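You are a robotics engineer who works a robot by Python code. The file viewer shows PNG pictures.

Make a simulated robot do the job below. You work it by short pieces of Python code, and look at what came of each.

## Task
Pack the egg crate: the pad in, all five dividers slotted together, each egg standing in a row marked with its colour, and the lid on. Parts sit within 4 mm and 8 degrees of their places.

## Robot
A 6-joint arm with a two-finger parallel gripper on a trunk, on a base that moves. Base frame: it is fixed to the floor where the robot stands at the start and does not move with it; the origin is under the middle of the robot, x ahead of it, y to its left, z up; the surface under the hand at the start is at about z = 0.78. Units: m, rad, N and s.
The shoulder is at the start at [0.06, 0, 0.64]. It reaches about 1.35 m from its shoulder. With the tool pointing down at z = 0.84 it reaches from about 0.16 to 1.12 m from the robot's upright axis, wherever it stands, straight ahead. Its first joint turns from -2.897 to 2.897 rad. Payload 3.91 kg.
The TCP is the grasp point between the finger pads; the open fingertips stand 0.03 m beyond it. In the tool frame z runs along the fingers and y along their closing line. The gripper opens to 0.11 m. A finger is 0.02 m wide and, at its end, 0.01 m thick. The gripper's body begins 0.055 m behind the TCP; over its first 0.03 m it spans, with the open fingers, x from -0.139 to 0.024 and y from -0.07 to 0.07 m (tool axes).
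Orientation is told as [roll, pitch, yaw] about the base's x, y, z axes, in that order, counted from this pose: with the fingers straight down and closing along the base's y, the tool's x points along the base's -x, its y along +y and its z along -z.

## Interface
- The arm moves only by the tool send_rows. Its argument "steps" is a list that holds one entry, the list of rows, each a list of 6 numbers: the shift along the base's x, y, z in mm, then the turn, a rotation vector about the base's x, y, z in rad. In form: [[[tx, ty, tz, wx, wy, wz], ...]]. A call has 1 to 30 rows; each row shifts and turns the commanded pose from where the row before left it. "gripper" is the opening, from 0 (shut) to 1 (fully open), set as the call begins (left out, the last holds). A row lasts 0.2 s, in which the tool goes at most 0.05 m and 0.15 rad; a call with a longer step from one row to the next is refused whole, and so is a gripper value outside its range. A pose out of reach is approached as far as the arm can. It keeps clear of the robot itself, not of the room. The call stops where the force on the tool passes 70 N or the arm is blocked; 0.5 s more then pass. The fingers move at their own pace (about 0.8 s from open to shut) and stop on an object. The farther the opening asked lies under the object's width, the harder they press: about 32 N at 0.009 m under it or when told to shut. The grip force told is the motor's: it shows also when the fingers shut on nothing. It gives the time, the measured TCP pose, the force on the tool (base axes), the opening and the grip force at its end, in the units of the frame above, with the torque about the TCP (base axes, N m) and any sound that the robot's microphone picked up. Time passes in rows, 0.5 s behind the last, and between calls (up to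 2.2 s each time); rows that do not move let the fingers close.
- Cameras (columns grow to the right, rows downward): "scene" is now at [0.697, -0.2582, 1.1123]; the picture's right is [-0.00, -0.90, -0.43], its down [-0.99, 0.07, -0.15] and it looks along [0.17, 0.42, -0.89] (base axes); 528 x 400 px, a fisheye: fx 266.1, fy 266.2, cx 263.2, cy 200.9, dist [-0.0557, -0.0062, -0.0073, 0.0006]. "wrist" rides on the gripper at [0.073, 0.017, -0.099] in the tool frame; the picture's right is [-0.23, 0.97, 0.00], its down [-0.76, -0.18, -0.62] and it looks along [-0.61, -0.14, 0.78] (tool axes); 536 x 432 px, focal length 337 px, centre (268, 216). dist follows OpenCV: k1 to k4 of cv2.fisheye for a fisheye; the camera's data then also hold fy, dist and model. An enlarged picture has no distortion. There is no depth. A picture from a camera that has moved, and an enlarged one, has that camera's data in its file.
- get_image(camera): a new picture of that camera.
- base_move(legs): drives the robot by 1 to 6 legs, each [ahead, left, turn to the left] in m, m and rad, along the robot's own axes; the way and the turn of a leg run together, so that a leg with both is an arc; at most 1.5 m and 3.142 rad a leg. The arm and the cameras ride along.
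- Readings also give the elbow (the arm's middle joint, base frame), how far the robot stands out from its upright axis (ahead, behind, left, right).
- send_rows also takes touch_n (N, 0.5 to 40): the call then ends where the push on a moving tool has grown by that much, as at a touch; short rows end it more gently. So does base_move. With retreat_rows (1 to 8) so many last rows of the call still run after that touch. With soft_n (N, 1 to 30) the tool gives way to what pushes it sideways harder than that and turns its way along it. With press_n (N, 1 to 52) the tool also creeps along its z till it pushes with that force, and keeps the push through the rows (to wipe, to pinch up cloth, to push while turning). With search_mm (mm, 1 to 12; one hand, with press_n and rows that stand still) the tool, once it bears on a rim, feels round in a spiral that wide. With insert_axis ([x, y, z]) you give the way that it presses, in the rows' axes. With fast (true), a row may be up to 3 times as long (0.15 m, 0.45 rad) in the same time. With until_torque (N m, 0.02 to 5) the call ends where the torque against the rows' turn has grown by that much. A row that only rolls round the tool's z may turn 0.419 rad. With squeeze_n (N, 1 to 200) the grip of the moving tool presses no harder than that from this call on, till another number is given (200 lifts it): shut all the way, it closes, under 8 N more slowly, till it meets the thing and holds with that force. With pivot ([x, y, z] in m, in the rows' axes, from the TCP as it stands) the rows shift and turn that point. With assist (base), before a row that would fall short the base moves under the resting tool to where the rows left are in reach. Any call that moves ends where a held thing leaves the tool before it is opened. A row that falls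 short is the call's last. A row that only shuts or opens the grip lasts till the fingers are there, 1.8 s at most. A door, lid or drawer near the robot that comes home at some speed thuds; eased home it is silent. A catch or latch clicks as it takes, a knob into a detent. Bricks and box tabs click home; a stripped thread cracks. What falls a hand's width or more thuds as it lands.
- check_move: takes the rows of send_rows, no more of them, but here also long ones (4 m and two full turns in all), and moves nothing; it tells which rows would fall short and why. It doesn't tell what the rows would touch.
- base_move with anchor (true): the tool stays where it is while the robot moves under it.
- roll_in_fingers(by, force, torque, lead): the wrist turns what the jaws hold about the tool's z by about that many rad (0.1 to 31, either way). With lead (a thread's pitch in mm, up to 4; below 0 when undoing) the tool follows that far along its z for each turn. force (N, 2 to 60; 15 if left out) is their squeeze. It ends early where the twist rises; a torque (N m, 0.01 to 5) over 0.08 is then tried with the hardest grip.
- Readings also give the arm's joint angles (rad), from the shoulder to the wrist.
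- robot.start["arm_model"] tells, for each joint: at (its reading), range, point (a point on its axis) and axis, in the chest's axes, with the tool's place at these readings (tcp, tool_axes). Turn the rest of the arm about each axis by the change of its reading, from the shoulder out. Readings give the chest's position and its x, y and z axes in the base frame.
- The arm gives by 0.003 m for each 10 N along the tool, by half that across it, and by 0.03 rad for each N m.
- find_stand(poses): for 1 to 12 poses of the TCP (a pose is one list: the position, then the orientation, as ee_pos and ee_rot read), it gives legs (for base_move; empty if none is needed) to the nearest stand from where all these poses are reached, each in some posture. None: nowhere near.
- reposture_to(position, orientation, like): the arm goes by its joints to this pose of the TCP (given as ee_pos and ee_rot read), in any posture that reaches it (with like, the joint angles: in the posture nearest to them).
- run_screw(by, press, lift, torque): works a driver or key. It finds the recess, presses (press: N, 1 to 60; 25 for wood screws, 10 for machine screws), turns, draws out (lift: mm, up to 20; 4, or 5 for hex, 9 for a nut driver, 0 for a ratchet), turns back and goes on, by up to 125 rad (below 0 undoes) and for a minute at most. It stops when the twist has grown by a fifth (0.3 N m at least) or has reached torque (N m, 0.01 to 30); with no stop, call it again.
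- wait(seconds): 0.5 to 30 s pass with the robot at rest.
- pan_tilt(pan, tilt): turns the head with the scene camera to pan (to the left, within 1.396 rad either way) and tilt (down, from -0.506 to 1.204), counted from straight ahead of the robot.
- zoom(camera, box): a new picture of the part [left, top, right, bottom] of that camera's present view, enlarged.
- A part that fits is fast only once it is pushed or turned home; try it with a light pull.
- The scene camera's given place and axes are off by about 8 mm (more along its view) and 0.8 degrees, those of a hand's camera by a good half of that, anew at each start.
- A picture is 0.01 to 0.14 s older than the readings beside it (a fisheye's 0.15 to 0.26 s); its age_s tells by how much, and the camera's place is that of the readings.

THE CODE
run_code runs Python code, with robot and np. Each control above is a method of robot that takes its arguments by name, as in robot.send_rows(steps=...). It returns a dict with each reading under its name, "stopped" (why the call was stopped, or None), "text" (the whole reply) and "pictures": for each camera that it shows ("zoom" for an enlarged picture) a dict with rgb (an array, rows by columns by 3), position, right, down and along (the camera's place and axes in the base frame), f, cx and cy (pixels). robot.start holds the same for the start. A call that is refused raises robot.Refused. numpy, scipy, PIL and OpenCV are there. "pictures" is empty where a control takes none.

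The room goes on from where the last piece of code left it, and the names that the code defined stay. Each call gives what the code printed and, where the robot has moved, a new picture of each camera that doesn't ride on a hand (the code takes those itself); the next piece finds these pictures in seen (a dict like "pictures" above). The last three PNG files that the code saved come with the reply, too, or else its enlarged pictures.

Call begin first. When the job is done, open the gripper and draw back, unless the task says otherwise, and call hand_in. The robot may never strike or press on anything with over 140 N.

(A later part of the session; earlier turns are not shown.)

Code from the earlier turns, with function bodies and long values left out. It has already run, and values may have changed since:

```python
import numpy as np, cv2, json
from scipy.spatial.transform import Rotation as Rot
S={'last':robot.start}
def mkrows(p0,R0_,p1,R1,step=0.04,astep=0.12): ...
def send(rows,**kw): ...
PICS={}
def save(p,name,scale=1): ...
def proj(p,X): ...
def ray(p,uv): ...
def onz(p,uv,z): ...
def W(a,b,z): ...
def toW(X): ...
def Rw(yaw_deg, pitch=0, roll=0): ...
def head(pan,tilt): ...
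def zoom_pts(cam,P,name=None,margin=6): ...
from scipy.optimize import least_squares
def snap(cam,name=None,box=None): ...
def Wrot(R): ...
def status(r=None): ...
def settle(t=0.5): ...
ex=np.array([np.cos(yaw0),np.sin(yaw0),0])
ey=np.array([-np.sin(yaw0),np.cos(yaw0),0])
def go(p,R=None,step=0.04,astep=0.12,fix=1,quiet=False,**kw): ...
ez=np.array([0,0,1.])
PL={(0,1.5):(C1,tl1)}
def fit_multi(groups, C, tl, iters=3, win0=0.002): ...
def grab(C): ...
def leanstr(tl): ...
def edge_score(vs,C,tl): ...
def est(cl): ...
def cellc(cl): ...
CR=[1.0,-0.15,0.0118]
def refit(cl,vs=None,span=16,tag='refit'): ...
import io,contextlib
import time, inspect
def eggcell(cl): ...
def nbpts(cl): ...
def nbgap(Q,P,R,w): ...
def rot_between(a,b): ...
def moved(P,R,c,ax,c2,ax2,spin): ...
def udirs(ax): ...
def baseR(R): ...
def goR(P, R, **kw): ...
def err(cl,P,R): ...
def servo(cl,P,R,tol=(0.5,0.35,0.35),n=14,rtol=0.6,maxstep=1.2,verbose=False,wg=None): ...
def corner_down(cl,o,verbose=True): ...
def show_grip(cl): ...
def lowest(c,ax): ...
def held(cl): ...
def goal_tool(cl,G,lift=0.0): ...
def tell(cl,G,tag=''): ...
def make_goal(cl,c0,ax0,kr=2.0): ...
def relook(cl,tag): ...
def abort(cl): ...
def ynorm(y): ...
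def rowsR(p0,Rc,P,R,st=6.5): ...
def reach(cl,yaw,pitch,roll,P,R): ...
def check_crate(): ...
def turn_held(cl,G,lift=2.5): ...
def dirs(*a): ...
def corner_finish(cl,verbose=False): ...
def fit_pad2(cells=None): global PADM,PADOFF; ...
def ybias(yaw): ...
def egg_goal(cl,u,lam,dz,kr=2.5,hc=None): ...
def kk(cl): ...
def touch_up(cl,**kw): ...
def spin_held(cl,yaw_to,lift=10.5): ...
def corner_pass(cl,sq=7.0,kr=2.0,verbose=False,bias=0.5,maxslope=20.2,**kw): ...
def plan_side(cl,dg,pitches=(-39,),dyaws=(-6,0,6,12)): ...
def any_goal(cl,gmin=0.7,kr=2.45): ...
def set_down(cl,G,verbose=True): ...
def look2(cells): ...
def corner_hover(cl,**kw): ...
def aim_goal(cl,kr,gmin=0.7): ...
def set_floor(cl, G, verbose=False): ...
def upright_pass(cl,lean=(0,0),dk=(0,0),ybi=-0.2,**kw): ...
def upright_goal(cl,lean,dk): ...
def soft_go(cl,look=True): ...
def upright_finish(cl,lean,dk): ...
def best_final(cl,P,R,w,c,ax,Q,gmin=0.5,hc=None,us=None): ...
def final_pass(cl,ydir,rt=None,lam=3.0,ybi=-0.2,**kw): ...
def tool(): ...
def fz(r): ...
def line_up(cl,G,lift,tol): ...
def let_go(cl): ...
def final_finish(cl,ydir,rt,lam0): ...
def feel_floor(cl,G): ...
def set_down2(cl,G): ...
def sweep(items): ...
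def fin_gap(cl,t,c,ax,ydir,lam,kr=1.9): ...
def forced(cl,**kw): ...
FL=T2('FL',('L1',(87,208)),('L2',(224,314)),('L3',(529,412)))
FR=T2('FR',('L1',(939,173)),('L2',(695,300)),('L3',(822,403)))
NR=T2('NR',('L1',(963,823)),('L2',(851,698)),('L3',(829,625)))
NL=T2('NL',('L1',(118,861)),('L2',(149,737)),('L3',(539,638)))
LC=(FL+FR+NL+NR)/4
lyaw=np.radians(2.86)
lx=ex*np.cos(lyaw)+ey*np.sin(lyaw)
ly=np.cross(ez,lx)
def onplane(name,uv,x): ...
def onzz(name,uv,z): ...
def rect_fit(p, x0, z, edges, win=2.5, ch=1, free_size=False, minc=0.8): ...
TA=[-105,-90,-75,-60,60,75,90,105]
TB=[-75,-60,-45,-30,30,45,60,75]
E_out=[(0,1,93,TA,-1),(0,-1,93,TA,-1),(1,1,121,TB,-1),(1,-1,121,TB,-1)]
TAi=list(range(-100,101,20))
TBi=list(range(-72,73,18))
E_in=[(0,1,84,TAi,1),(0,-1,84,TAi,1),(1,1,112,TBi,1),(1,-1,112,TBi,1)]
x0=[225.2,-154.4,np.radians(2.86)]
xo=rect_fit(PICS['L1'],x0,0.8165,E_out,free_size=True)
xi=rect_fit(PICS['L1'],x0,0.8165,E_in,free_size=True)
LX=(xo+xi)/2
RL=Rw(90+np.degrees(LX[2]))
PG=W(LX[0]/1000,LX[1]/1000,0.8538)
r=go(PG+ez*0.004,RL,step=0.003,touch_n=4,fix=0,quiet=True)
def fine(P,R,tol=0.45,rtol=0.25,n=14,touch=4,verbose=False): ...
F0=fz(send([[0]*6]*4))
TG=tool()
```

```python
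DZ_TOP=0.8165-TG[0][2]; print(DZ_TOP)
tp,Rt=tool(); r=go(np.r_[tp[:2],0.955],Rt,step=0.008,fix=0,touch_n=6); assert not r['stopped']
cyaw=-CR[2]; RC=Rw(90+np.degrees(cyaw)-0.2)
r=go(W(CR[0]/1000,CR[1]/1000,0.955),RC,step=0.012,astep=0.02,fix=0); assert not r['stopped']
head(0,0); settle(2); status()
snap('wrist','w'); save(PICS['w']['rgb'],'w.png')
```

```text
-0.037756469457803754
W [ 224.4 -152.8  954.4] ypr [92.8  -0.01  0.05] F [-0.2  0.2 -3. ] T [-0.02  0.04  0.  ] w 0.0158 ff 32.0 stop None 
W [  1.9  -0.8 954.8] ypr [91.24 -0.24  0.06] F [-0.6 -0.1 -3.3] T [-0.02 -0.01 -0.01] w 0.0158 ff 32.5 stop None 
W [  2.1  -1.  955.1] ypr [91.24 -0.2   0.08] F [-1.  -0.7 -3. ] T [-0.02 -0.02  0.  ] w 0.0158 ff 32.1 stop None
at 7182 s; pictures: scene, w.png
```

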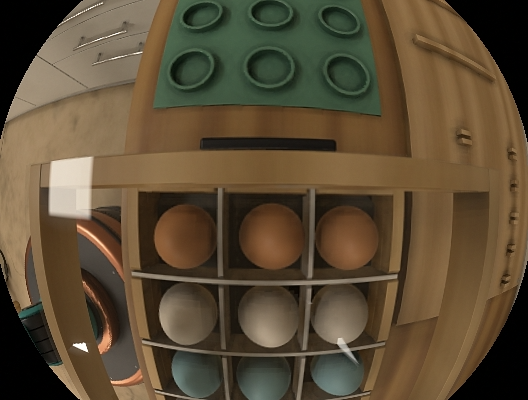

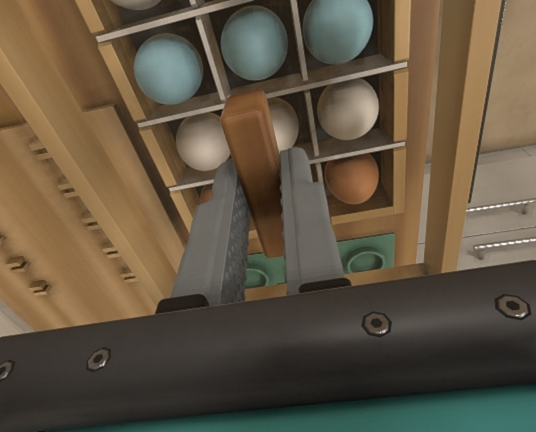

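```python
def lid_pred():
    tp,Rt=tool(); q=toW(tp)*1000; return np.array([q[0],q[1],np.radians(Wrot(Rt)[0]-90)]),tp[2]+DZ_TOP
def draw_rect(im,p,x,z,ha,hb,col,s=2):
    c_,s_=np.cos(x[2]),np.sin(x[2]); t=np.linspace(-1,1,90)
    for u,v in ((ha+0*t,hb*t),(-ha+0*t,hb*t),(ha*t,hb+0*t),(ha*t,-hb+0*t)):
        P=W(0,0,z)+np.outer(x[0]+c_*u-s_*v,ex)/1000+np.outer(x[1]+s_*u+c_*v,ey)/1000; ok_=(P-p['position'])@p['along']>0.01
        for q in (proj(p,P[ok_])+0.5)*s-0.5:
            if abs(q).max()<5000: cv2.circle(im,(int(round(q[0])),int(round(q[1]))),1,col,-1)
XC=np.array([CR[0],CR[1],-CR[2]])
def both(show=True):
    p=snap('scene'); x0,zt=lid_pred(); print('tool',np.round(x0[:2],2),round(np.degrees(x0[2]),2))
    ts=[45,55,65,75,85,95,103]
    xl=rect_fit(p,x0,zt,[(0,1,93,ts+[112],0),(0,-1,93,ts+[112],0),(0,1,84,ts,0),(0,-1,84,ts,0),(1,1,121,[-70,-55,-40,-30,30,40,55,70],0),(1,1,112,[-50,-40,-30,-20,-10,0,10,20,30,40,50],0)],win=1.8,minc=0.25)
    pz=zoom_pts('scene',[W(a,b,0.827) for a in (-0.1,0.1) for b in (-0.03,0.115)],margin=0)
    ts=[12,22,32,42,68,78,88,98]
    xc=rect_fit(pz,XC,0.8265,[(0,1,93,ts,0),(0,-1,93,ts,0),(0,1,84,ts,0),(0,-1,84,ts,0),(1,1,57.5,[-75,-60,-45,-12,0,12,45,60,75],0),(1,1,54.5,[-75,-60,-45,-12,0,12,45,60,75],0)],win=1.4,minc=0.4)
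    if show:
        im=cv2.resize(p['rgb'],None,fx=2,fy=2,interpolation=cv2.INTER_CUBIC); draw_rect(im,p,xl,zt,93,121,(255,0,0)); draw_rect(im,p,xl,zt,84,112,(255,0,0)); draw_rect(im,p,xc,0.8265,93,121,(0,255,0)); draw_rect(im,p,xc,0.8265,84,112,(0,255,0)); save(im,'o.png')
    return x0,xl,xc
print('crate before',np.round(XC[:2],2),round(np.degrees(XC[2]),2)); x0,xl,xc=both()
```

```text
crate before [ 2.55 -0.07] 1.11
tool [ 2.08 -1.05] 1.24
  fit a 1.59 b -0.38 yaw 1.13 size% 0.00 n 47 res 0.25 per edge [(8, 0.46), (7, 0.22), (7, 0.25), (7, 0.74), (8, -0.07), (10, 0.03)]
  fit a 2.86 b -0.18 yaw 0.95 size% 0.00 n 50 res 0.13 per edge [(8, 0.05), (8, -0.03), (8, 0.09), (8, 0.35), (9, -0.03), (9, -0.02)]
at 7182 s; pictures: o.png
```

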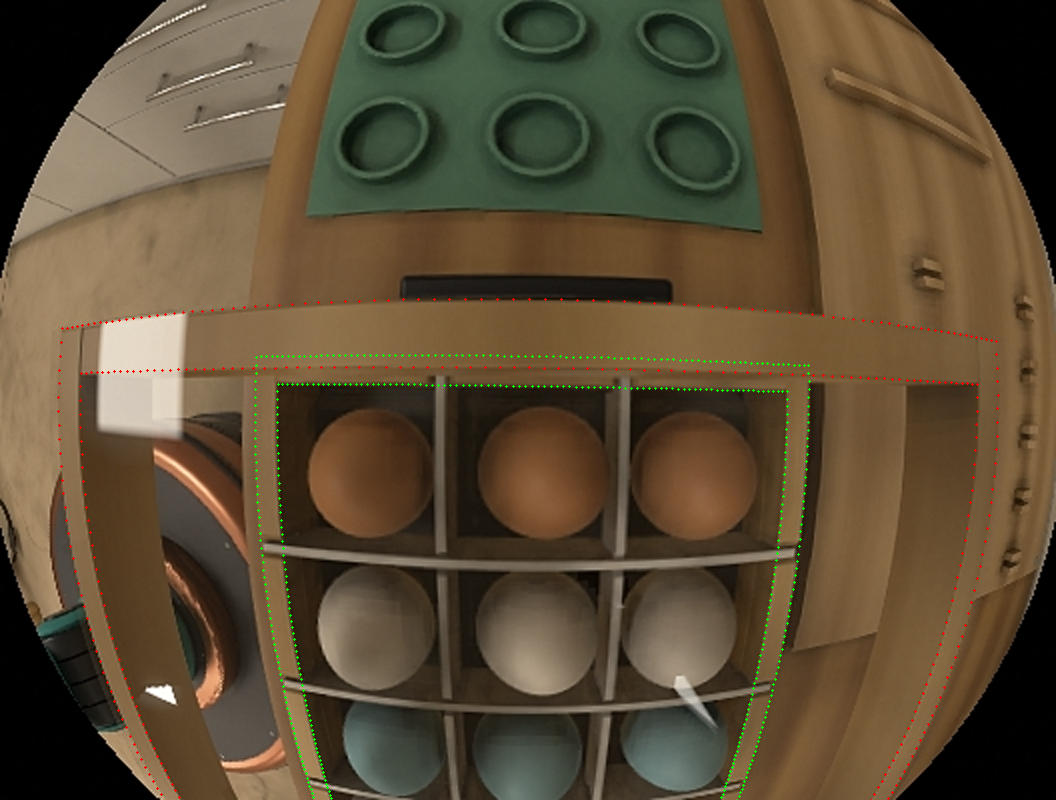

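```python
def plate_ends(show=False):
    x0,zt=lid_pred(); zp=zt-0.007; c_,s_=np.cos(x0[2]),np.sin(x0[2])
    pz=zoom_pts('scene',[W((x0[0]+a)/1000,(x0[1]+b)/1000,zp) for a in (-26,26) for b in (105,130)],margin=0)
    x=rect_fit(pz,x0,zp,[(0,1,19.3,[123.2,123.4],1),(0,-1,19.3,[123.2,123.4],1)],win=3.5,minc=0.2) if False else None
    g=cv2.GaussianBlur(pz['rgb'].astype(np.float32),(0,0),0.8); u=np.arange(-26,26,0.05); prof=0
    for v in (123.2,123.6,124.0):
        P=W(0,0,zp)+np.outer(x0[0]+c_*u-s_*v,ex)/1000+np.outer(x0[1]+s_*u+c_*v,ey)/1000; uv=proj(pz,P).astype(np.float32); prof=prof+cv2.remap(g,uv[None,:,0],uv[None,:,1],cv2.INTER_LINEAR)[0][:,0]
    gr=np.gradient(prof); l=u[np.where(u<0,gr,0).argmin()]; r_=u[np.where(u>0,gr,0).argmax()]
    print('  plate ends',round(l,2),round(r_,2),'centre off the tool line',round((l+r_)/2,2),'-> a at b=123:',round(x0[0]-s_*123.5+(l+r_)/2,2))
    if show: save(pz['rgb'],'p.png')
    return (l+r_)/2
plate_ends(); print('  crate a at b=123:',round(xc[0]-np.sin(xc[2])*123.5,2))
RC=Rw(91.1); PT=W(0.00275,-0.0006,0.907)
r=go(PT+ez*0.003,RC,step=0.003,touch_n=2.5,fix=0,quiet=True); assert not r['stopped']
print(fine(PT,RC,tol=0.4,touch=2.5)); settle(1.5); status()
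x0,xl,xc=both(); plate_ends(True); print('  crate a at b=123:',round(xc[0]-np.sin(xc[2])*123.5,2))
```

```text
plate ends -20.0 20.2 centre off the tool line 0.1 -> a at b=123: -0.5
  crate a at b=123: 0.81
True
W [  3.   -0.9 907.2] ypr [91.17  0.03 -0.06] F [ 0.2 -0.1 -3.4] T [ 0.02 -0.01  0.  ] w 0.0158 ff 31.8 stop None 
tool [ 2.97 -0.88] 1.17
  fit a 2.71 b -0.46 yaw 1.03 size% -0.00 n 46 res 0.18 per edge [(7, 0.41), (8, -0.49), (7, -0.05), (7, 0.22), (8, -0.09), (9, 0.04)]
  fit a 2.47 b -0.02 yaw 0.77 size% 0.00 n 48 res 0.24 per edge [(8, 0.58), (7, 0.01), (8, -0.1), (7, 0.23), (9, 0.02), (9, -0.02)]
  plate ends -19.8 20.2 centre off the tool line 0.2 -> a at b=123: 0.65
  crate a at b=123: 0.8
at 7193 s; pictures: scene, o.png, p.png
```

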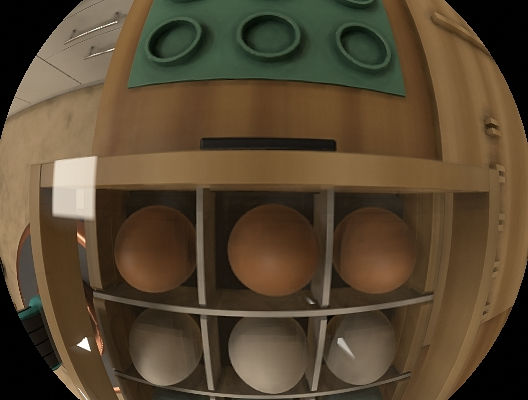

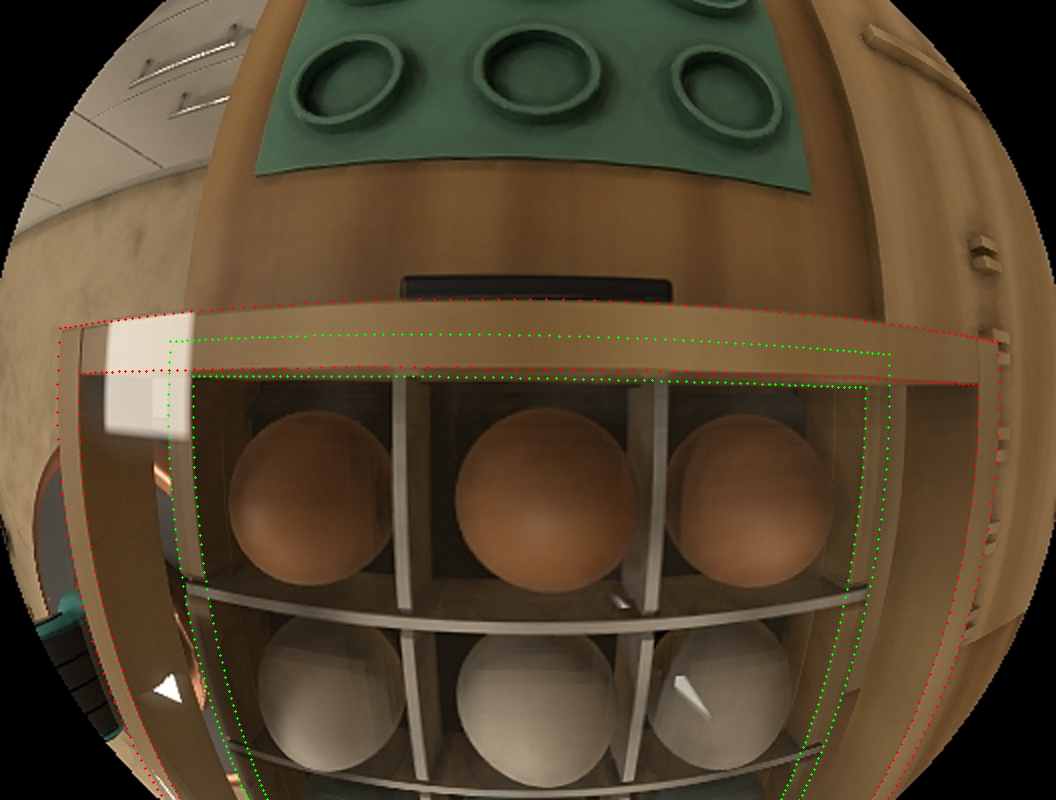

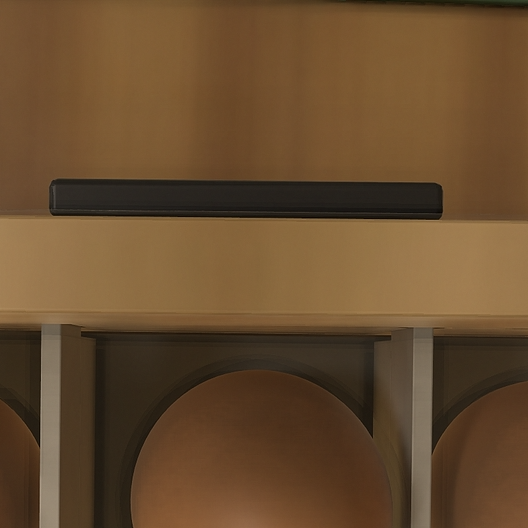

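```python
RC=Rw(91.0); A_,B_=0.0028,-0.00045
print(fine(W(A_,B_,0.904),RC,tol=0.35,rtol=0.22,touch=2.5)); status(); FB=np.array(send([[0]*6]*5)['mean force']); print(FB)
def lid_step(z,touch=2.0):
    p,Rt=tool(); d=(W(A_,B_,p[2])-p)*1000*0.45; d[2]=(z-p[2])*1000*0.9
    r=send([list(d/3)+[0,0,0]]*3+[[0]*6]*3,touch_n=touch); p,Rt=tool(); F=np.array(r.get('mean force') if r.get('mean force') is not None else r['contact_force'])-FB
    print('  ',np.round(toW(p)*1000,2),np.round(Wrot(Rt),2),'dF',np.round([F@ex,F@ey,F[2]],1),'T',np.round(r['wrist_torque'],2),'STOP' if r['stopped'] else '',r.get('sound',''))
    return r,F
for z in (902.3,901.0,899.8,898.5,897,895.5,894,892.5,891.5):
    r,F=lid_step(z/1000)
    if r['stopped'] or np.linalg.norm(F)>1.8: break
```

```text
None
W [  2.3  -0.2 904.2] ypr [91.17 -0.29 -0.06] F [ 0.  -0.1 -3.1] T [ 0.02 -0.04  0.  ] w 0.0158 ff 32.1 stop None 
[-0.05 -0.01 -3.08]
   [  3.05  -0.6  901.97] [91.19 -0.27 -0.05] dF [ 0.4 -0.   0.4] T [ 0.01  0.03 -0.01]  
   [  2.87  -1.21 900.87] [91.19 -0.27 -0.05] dF [ 0.5 -0.1  0. ] T [-0.01  0.02  0.  ]  
   [  3.56  -0.59 899.86] [91.18 -0.27 -0.03] dF [-0.  -0.2 -0.3] T [ 0.01 -0.01 -0.01]  
   [  3.19   0.11 898.67] [91.19 -0.27 -0.04] dF [-0.1 -0.  -0.4] T [-0.01 -0.01 -0.03]  
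   [  2.86  -0.13 897.57] [91.19 -0.27 -0.05] dF [ 0.3  0.1 -0.2] T [-0.02 -0.01 -0.04]  
   [  2.11  -0.44 894.97] [91.18 -0.27 -0.05] dF [ 0.3 -0.4  0. ] T [-0.01  0.01 -0.03]  
   [  2.01  -0.16 894.87] [91.19 -0.27 -0.05] dF [ 0.1  0.2 -0.1] T [-0.01 -0.01  0.02]  
   [  2.71  -0.3  892.87] [91.19 -0.27 -0.05] dF [-0.1  0.3 -0.2] T [ 0.01  0.01 -0.02]  
   [  2.47   0.03 891.77] [91.19 -0.27 -0.05] dF [-0.1 -0.  -0.4] T [-0.01  0.03  0.06]
at 7218 s; pictures: scene
```

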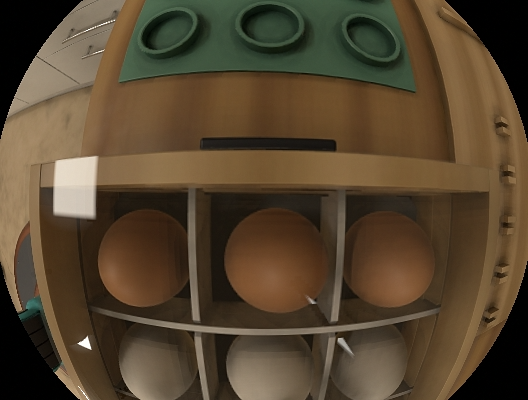

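```python
def nudge(dz):
    r=send([[0,0,dz,0,0,0]]+[[0]*6]*4); p,Rt=tool(); F=np.array(r['mean force'])-FB
    print('  ',np.round(toW(p)*1000,2),np.round(Wrot(Rt),2),'dF',np.round([F@ex,F@ey,F[2]],1),'T',np.round(r['wrist_torque'],2),r['stopped'] or '',r.get('sound',''))
    return F
for i in range(16):
    F=nudge(-0.4)
    if F[2]>9 or np.hypot(F@ex,F@ey)>2.5: break
```

```text
[  2.33  -0.61 890.9 ] [91.16 -0.15 -0.06] dF [ 0.3 -0.2  0.1] T [-0.19  0.05 -0.06]  
   [  3.05  -0.29 890.53] [91.15 -0.18 -0.04] dF [-0.5 -0.3  2.2] T [-0.2   0.26 -0.06]  
   [  3.03  -0.37 890.54] [91.17 -0.28 -0.05] dF [ 0.2 -0.3  2.3] T [ 0.2  -0.12  0.04]  
   [  2.99  -0.24 890.51] [91.17 -0.35 -0.05] dF [-0.3  0.2  2.4] T [ 0.04 -0.24 -0.09]  
   [  2.79  -0.78 890.48] [91.18 -0.32 -0.05] dF [-0.3  0.6  2.5] T [-0.15  0.05 -0.07]  
   [  2.58  -0.79 890.48] [91.18 -0.26 -0.06] dF [ 0.3 -1.2  5.9] T [-0.28  0.1   0.01]  
   [  2.49  -0.64 890.47] [91.23 -0.27 -0.05] dF [-0.1 -0.8  6. ] T [-0.07  0.03 -0.08]  
   [  2.35  -1.06 890.38] [91.17 -0.32 -0.05] dF [0.3 1.1 6.7] T [-0.23  0.06 -0.02]  
   [  2.37  -1.23 890.31] [91.15 -0.35  0.  ] dF [-3.1  1.2  8.9] T [ 0.02  0.06 -0.18]
at 7228 s; pictures: scene
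```

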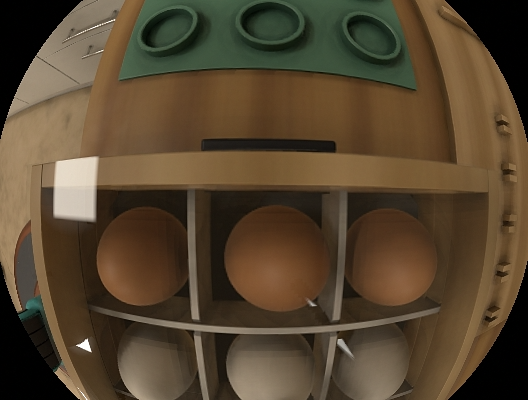

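```python
for i in range(4):
    F=nudge(0.35)
    if F[2]<6.3: break
send([[0]*6]*6,gripper=0.4); status()
r=send([[0,0,2,0,0,0]]*4+[[0,0,6,0,0,0]]*10,touch_n=4); status(); assert not r['stopped']
goR(W(-0.03,0,0.99),Rw(45)); goR(W(-0.11,0,0.99),Rw(0)); settle(1.5)
p=zoom_pts('scene',[W(a,b,0.852) for a in(-0.1,0.1) for b in(-0.13,0.13)],'F1',0)
xo=rect_fit(p,XC,0.8526,E_out,free_size=True); xi=rect_fit(p,XC,0.8526,E_in,free_size=True)
save(cv2.resize(p['rgb'],None,fx=2,fy=2,interpolation=cv2.INTER_CUBIC),'f1.png')
```

```text
[  2.92  -0.96 890.3 ] [91.16 -0.25 -0.03] dF [-1.8 -1.2  6.9] T [ 0.4  -0.12  0.19]  
   [  2.75  -0.75 890.27] [91.22 -0.27 -0.06] dF [ 0.4 -0.8  6.4] T [-0.41  0.11 -0.1 ]  
   [  2.45  -0.42 890.2 ] [91.2  -0.25 -0.05] dF [-0.  -0.5  4.9] T [ 0.39 -0.16  0.07]  
W [  2.3  -0.1 889.1] ypr [91.2  -0.24  0.  ] F [-0.2  0.6  0. ] T [-0.02  0.   -0.01] w 0.0435 ff 0.1 stop None 
W [  3.7  -0.3 957.2] ypr [91.2  -0.24  0.02] F [ 0.6 -0.9  0. ] T [ 0.01 -0.01 -0.01] w 0.0435 ff 0.0 stop None 
  fit a 2.26 b -0.25 yaw 1.29 size% -0.04 n 31 res 0.12 per edge [(8, 0.02), (7, -0.04), (8, 0.01), (8, -0.02)]
  fit a 2.26 b -0.27 yaw 1.25 size% 0.16 n 40 res 0.11 per edge [(11, 0.03), (11, -0.01), (9, 0.02), (9, 0.01)]
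at 7242 s; pictures: scene, f1.png
```

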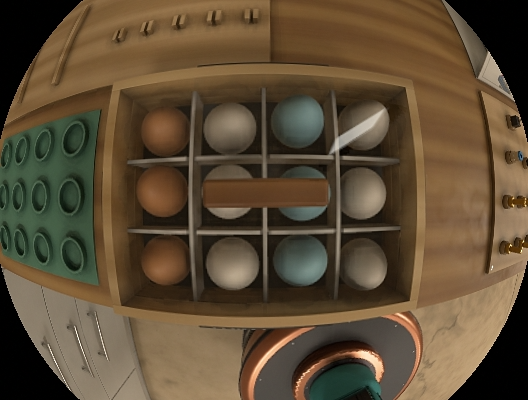

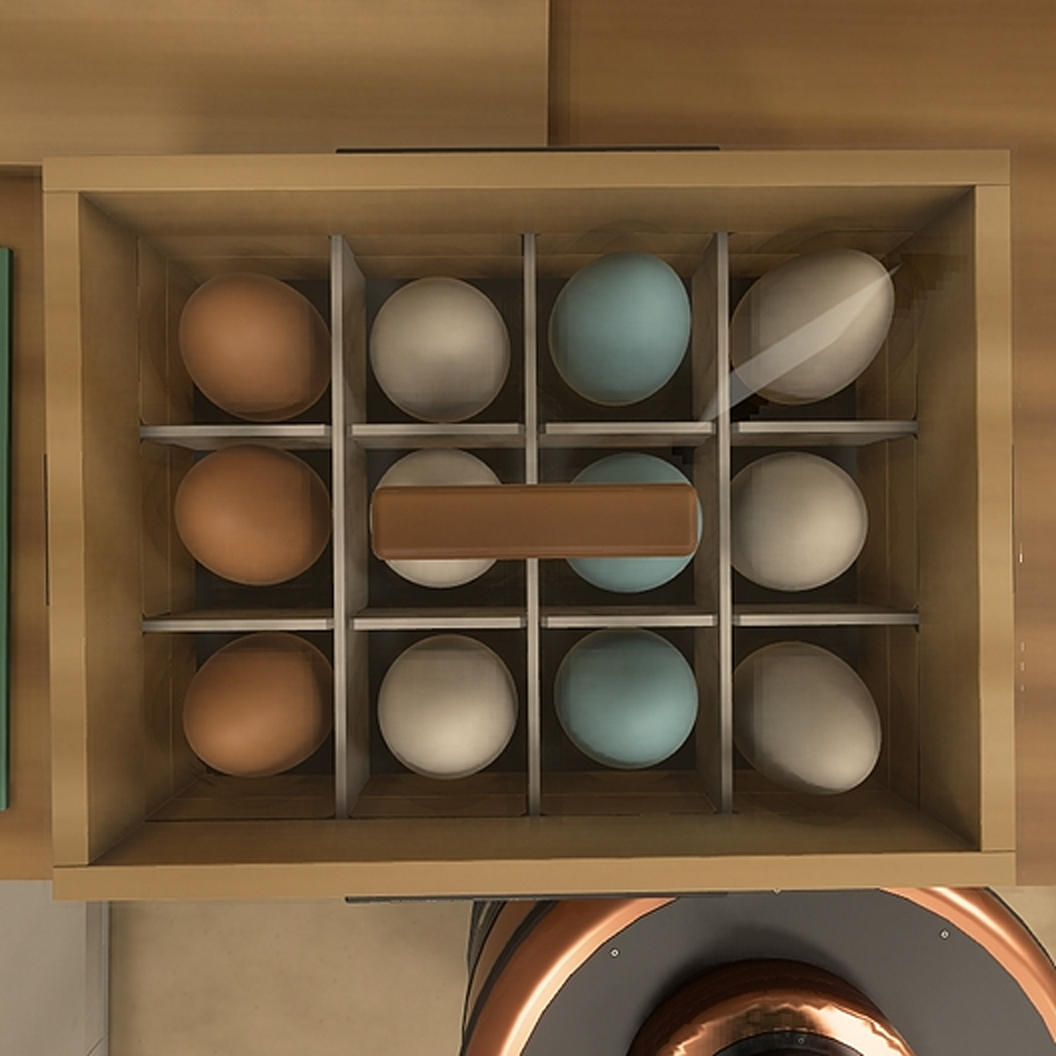

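```python
head(0,0.54); t0=time.time(); GV={c_:[] for c_ in PL}
spots=[((-0.028,0.056),[(-1,1.5),(-1,0.5),(0,1.5),(0,0.5)]),((0.04,0.056),[(1,1.5),(1,0.5),(0,1.5)]),((0.04,-0.056),[(1,-0.5),(1,-1.5),(0,-1.5)]),((-0.028,-0.056),[(-1,-0.5),(-1,-1.5),(0,-1.5),(0,-0.5)])]
goR(W(-0.05,0.03,0.96),Rw(0),gripper=0.8)
for yaw,sp in ((0,spots),(90,spots[::-1])):
    for (a,b),cs in sp:
        r=goR(W(a,b,0.925),Rw(yaw)); assert not r['stopped']; settle(1.5)
        for c_ in cs: GV[c_].append(grab(PL[c_][0]))
goR(W(-0.03,0,0.98),Rw(45)); goR(W(-0.08,0,0.99),Rw(0))
for c_ in sorted(GV):
    best=None; starts=[PL[c_]]
    with contextlib.redirect_stdout(io.StringIO()):
        old=PL[c_]; starts.append(refit(c_,GV[c_][0],span=16)); PL[c_]=old
    for C,tl in starts:
        C,tl,e=fit_multi(GV[c_],C,tl,iters=3,win0=0.003); sc=np.mean([edge_score(vs,C,tl) for vs in GV[c_]])
        if best is None or sc>best[0]: best=(sc,C,tl,e)
    PL[c_]=best[1:3]; o,po,lv=est(c_); q=o+4.7*np.radians(lv)-cellc(c_)
    print(c_,'lean',leanstr(best[2]),'| in crate',np.round(q,1),'=',round(np.hypot(*q),1),'fit',round(best[3],2),'score',round(best[0],1))
print(time.time()-t0)
```

```text
(-1, -1.5) lean [-9.7  1.7] = 9.9 | in crate [-3.5  1.4] = 3.8 fit 0.06 score 9.0
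(-1, -0.5) lean [ 7.8 -5.4] = 9.5 | in crate [ 3.8 -0.8] = 3.9 fit 0.08 score 9.1
(-1, 0.5) lean [ 5.2 -7.9] = 9.5 | in crate [ 1.5 -2.7] = 3.1 fit 0.07 score 9.1
(-1, 1.5) lean [ 2.6 -3.9] = 4.6 | in crate [ 2.6 -2.1] = 3.4 fit 0.06 score 8.5
(0, -1.5) lean [0.4 9.5] = 9.6 | in crate [0.7 4.5] = 4.6 fit 0.06 score 9.1
(0, -0.5) lean [ 4.7 -9.2] = 10.4 | in crate [ 1.  -2.4] = 2.6 fit 0.06 score 7.5
(0, 0.5) lean [ 6.9 -4.7] = 8.4 | in crate [ 3.3 -0.8] = 3.4 fit 0.05 score 7.5
(0, 1.5) lean [ 7.1 -1.6] = 7.3 | in crate [ 4.6 -0.4] = 4.6 fit 0.08 score 7.9
(1, -1.5) lean [ 8.5 -7.3] = 11.3 | in crate [ 4.3 -1.8] = 4.7 fit 0.06 score 8.9
(1, -0.5) lean [ 6.1 -2.1] = 6.4 | in crate [4.  0.2] = 4.0 fit 0.08 score 9.2
(1, 0.5) lean [-7.  -6.6] = 9.7 | in crate [-2.5 -1.5] = 2.9 fit 0.07 score 9.5
(1, 1.5) lean [-0.8 -5.7] = 5.7 | in crate [-1.1 -1.7] = 2.1 fit 0.07 score 9.0
232.10464119911194
at 7272 s; pictures: scene, 21674_zoom.png, 21676_zoom.png, 21678_zoom.png
```

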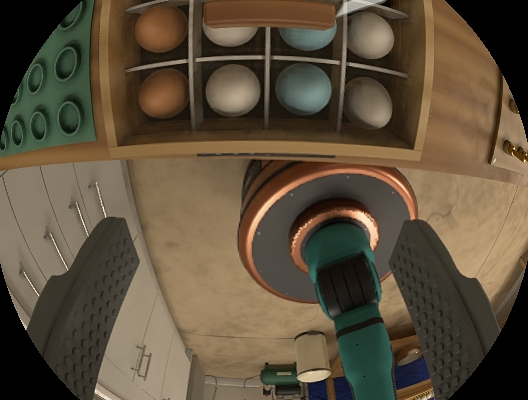

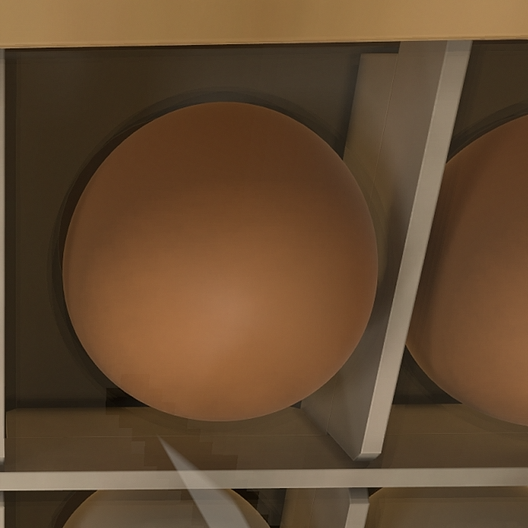

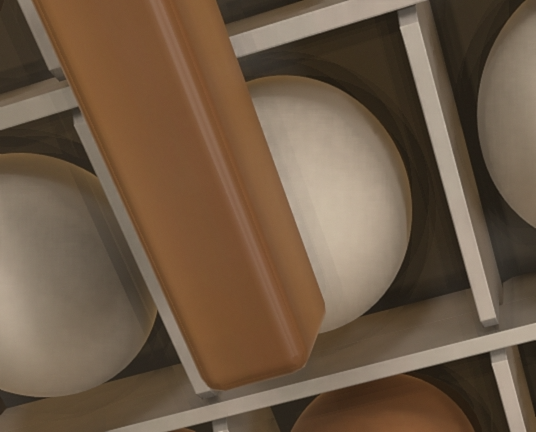

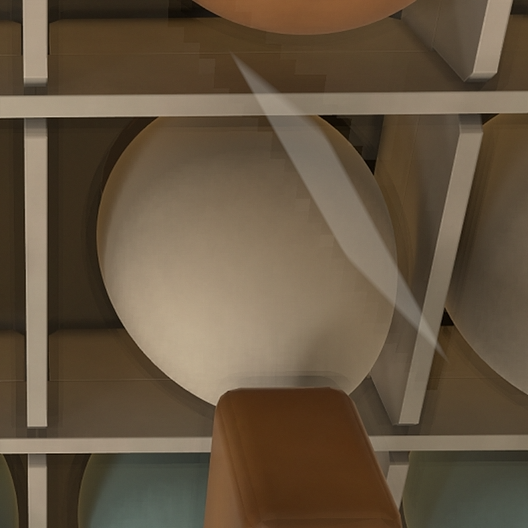

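```python
tp,Rt=tool(); P=W(-0.30,0.0,0.93); rows=mkrows(tp,Rt,W(-0.30,0,0.99),Rt)+mkrows(W(-0.30,0,0.99),Rt,P,Rt)
tx=robot.check_move(steps=[rows])['text']; print(tx[:200])
if tx.startswith('every'): send(rows,gripper=1.0)
else: go(W(-0.24,0,0.99),Rw(0),fix=0,gripper=1.0)
head(0,-0.5); settle(1.5); status()
p=zoom_pts('scene',[W(a,b,z) for a in(-0.095,0.095) for b in(-0.13,0.13) for z in (0.78,0.86)],'F2',0)
save(cv2.resize(p['rgb'],None,fx=2,fy=2,interpolation=cv2.INTER_CUBIC),'f2.png')
tp,Rt=tool(); go(np.r_[tp[:2],1.05],Rt,fix=0)
```

```text
every row is in reach
W [-298.2   -0.3  930.6] ypr [ 0.01  0.15 -0.05] F [-0.8  0.1 -0.1] T [-0.01  0.04  0.01] w 0.1097 ff 0.1 stop None 
W [-298.2   -0.7 1050.8] ypr [-0.01  0.06  0.02] F [-0.6 -0.5 -1. ] T [-0.01  0.05 -0.02] w 0.1097 ff 0.1 stop None 
at 7279 s; pictures: scene, f2.png
```

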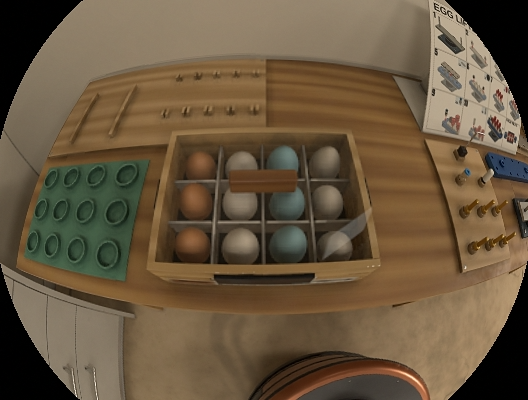

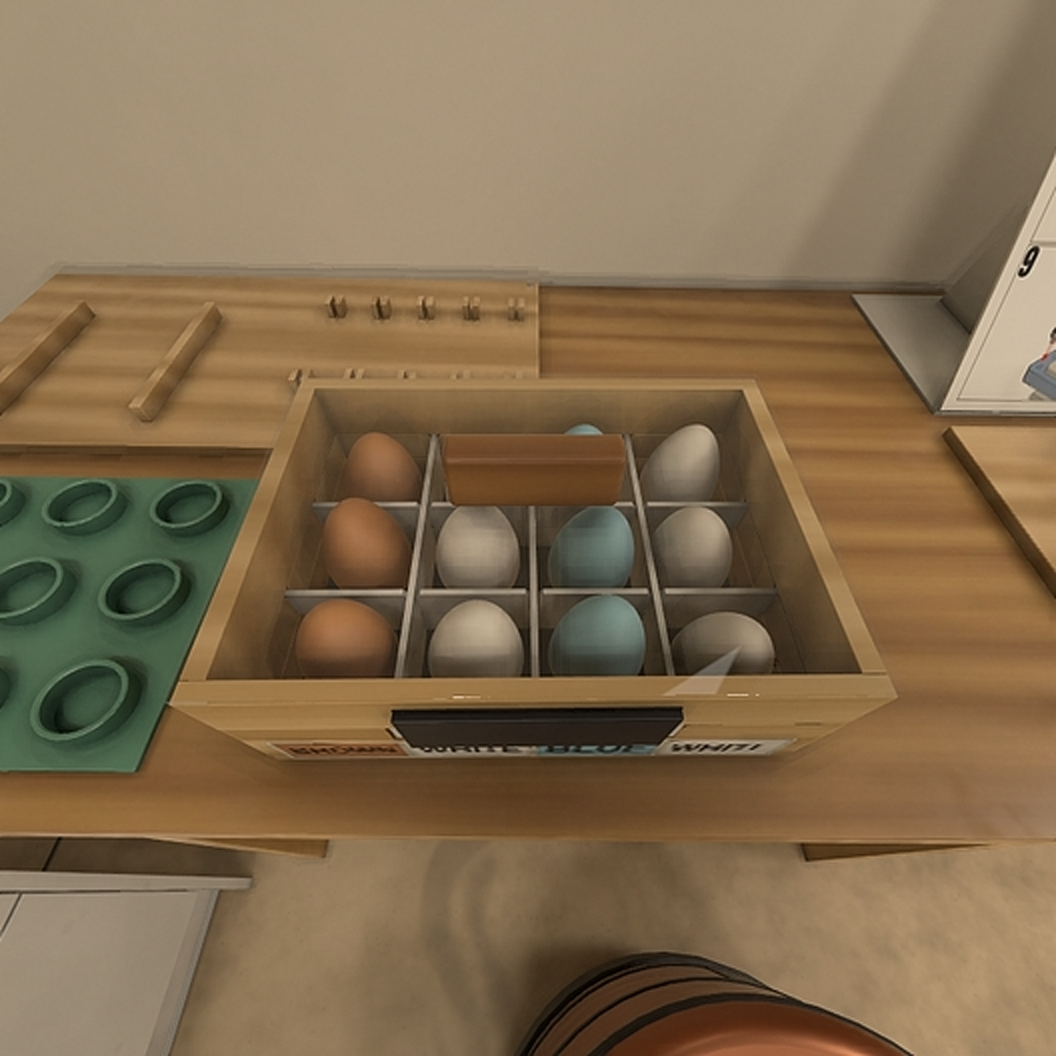

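Request:
hand_in()

```text
Handed in.
```

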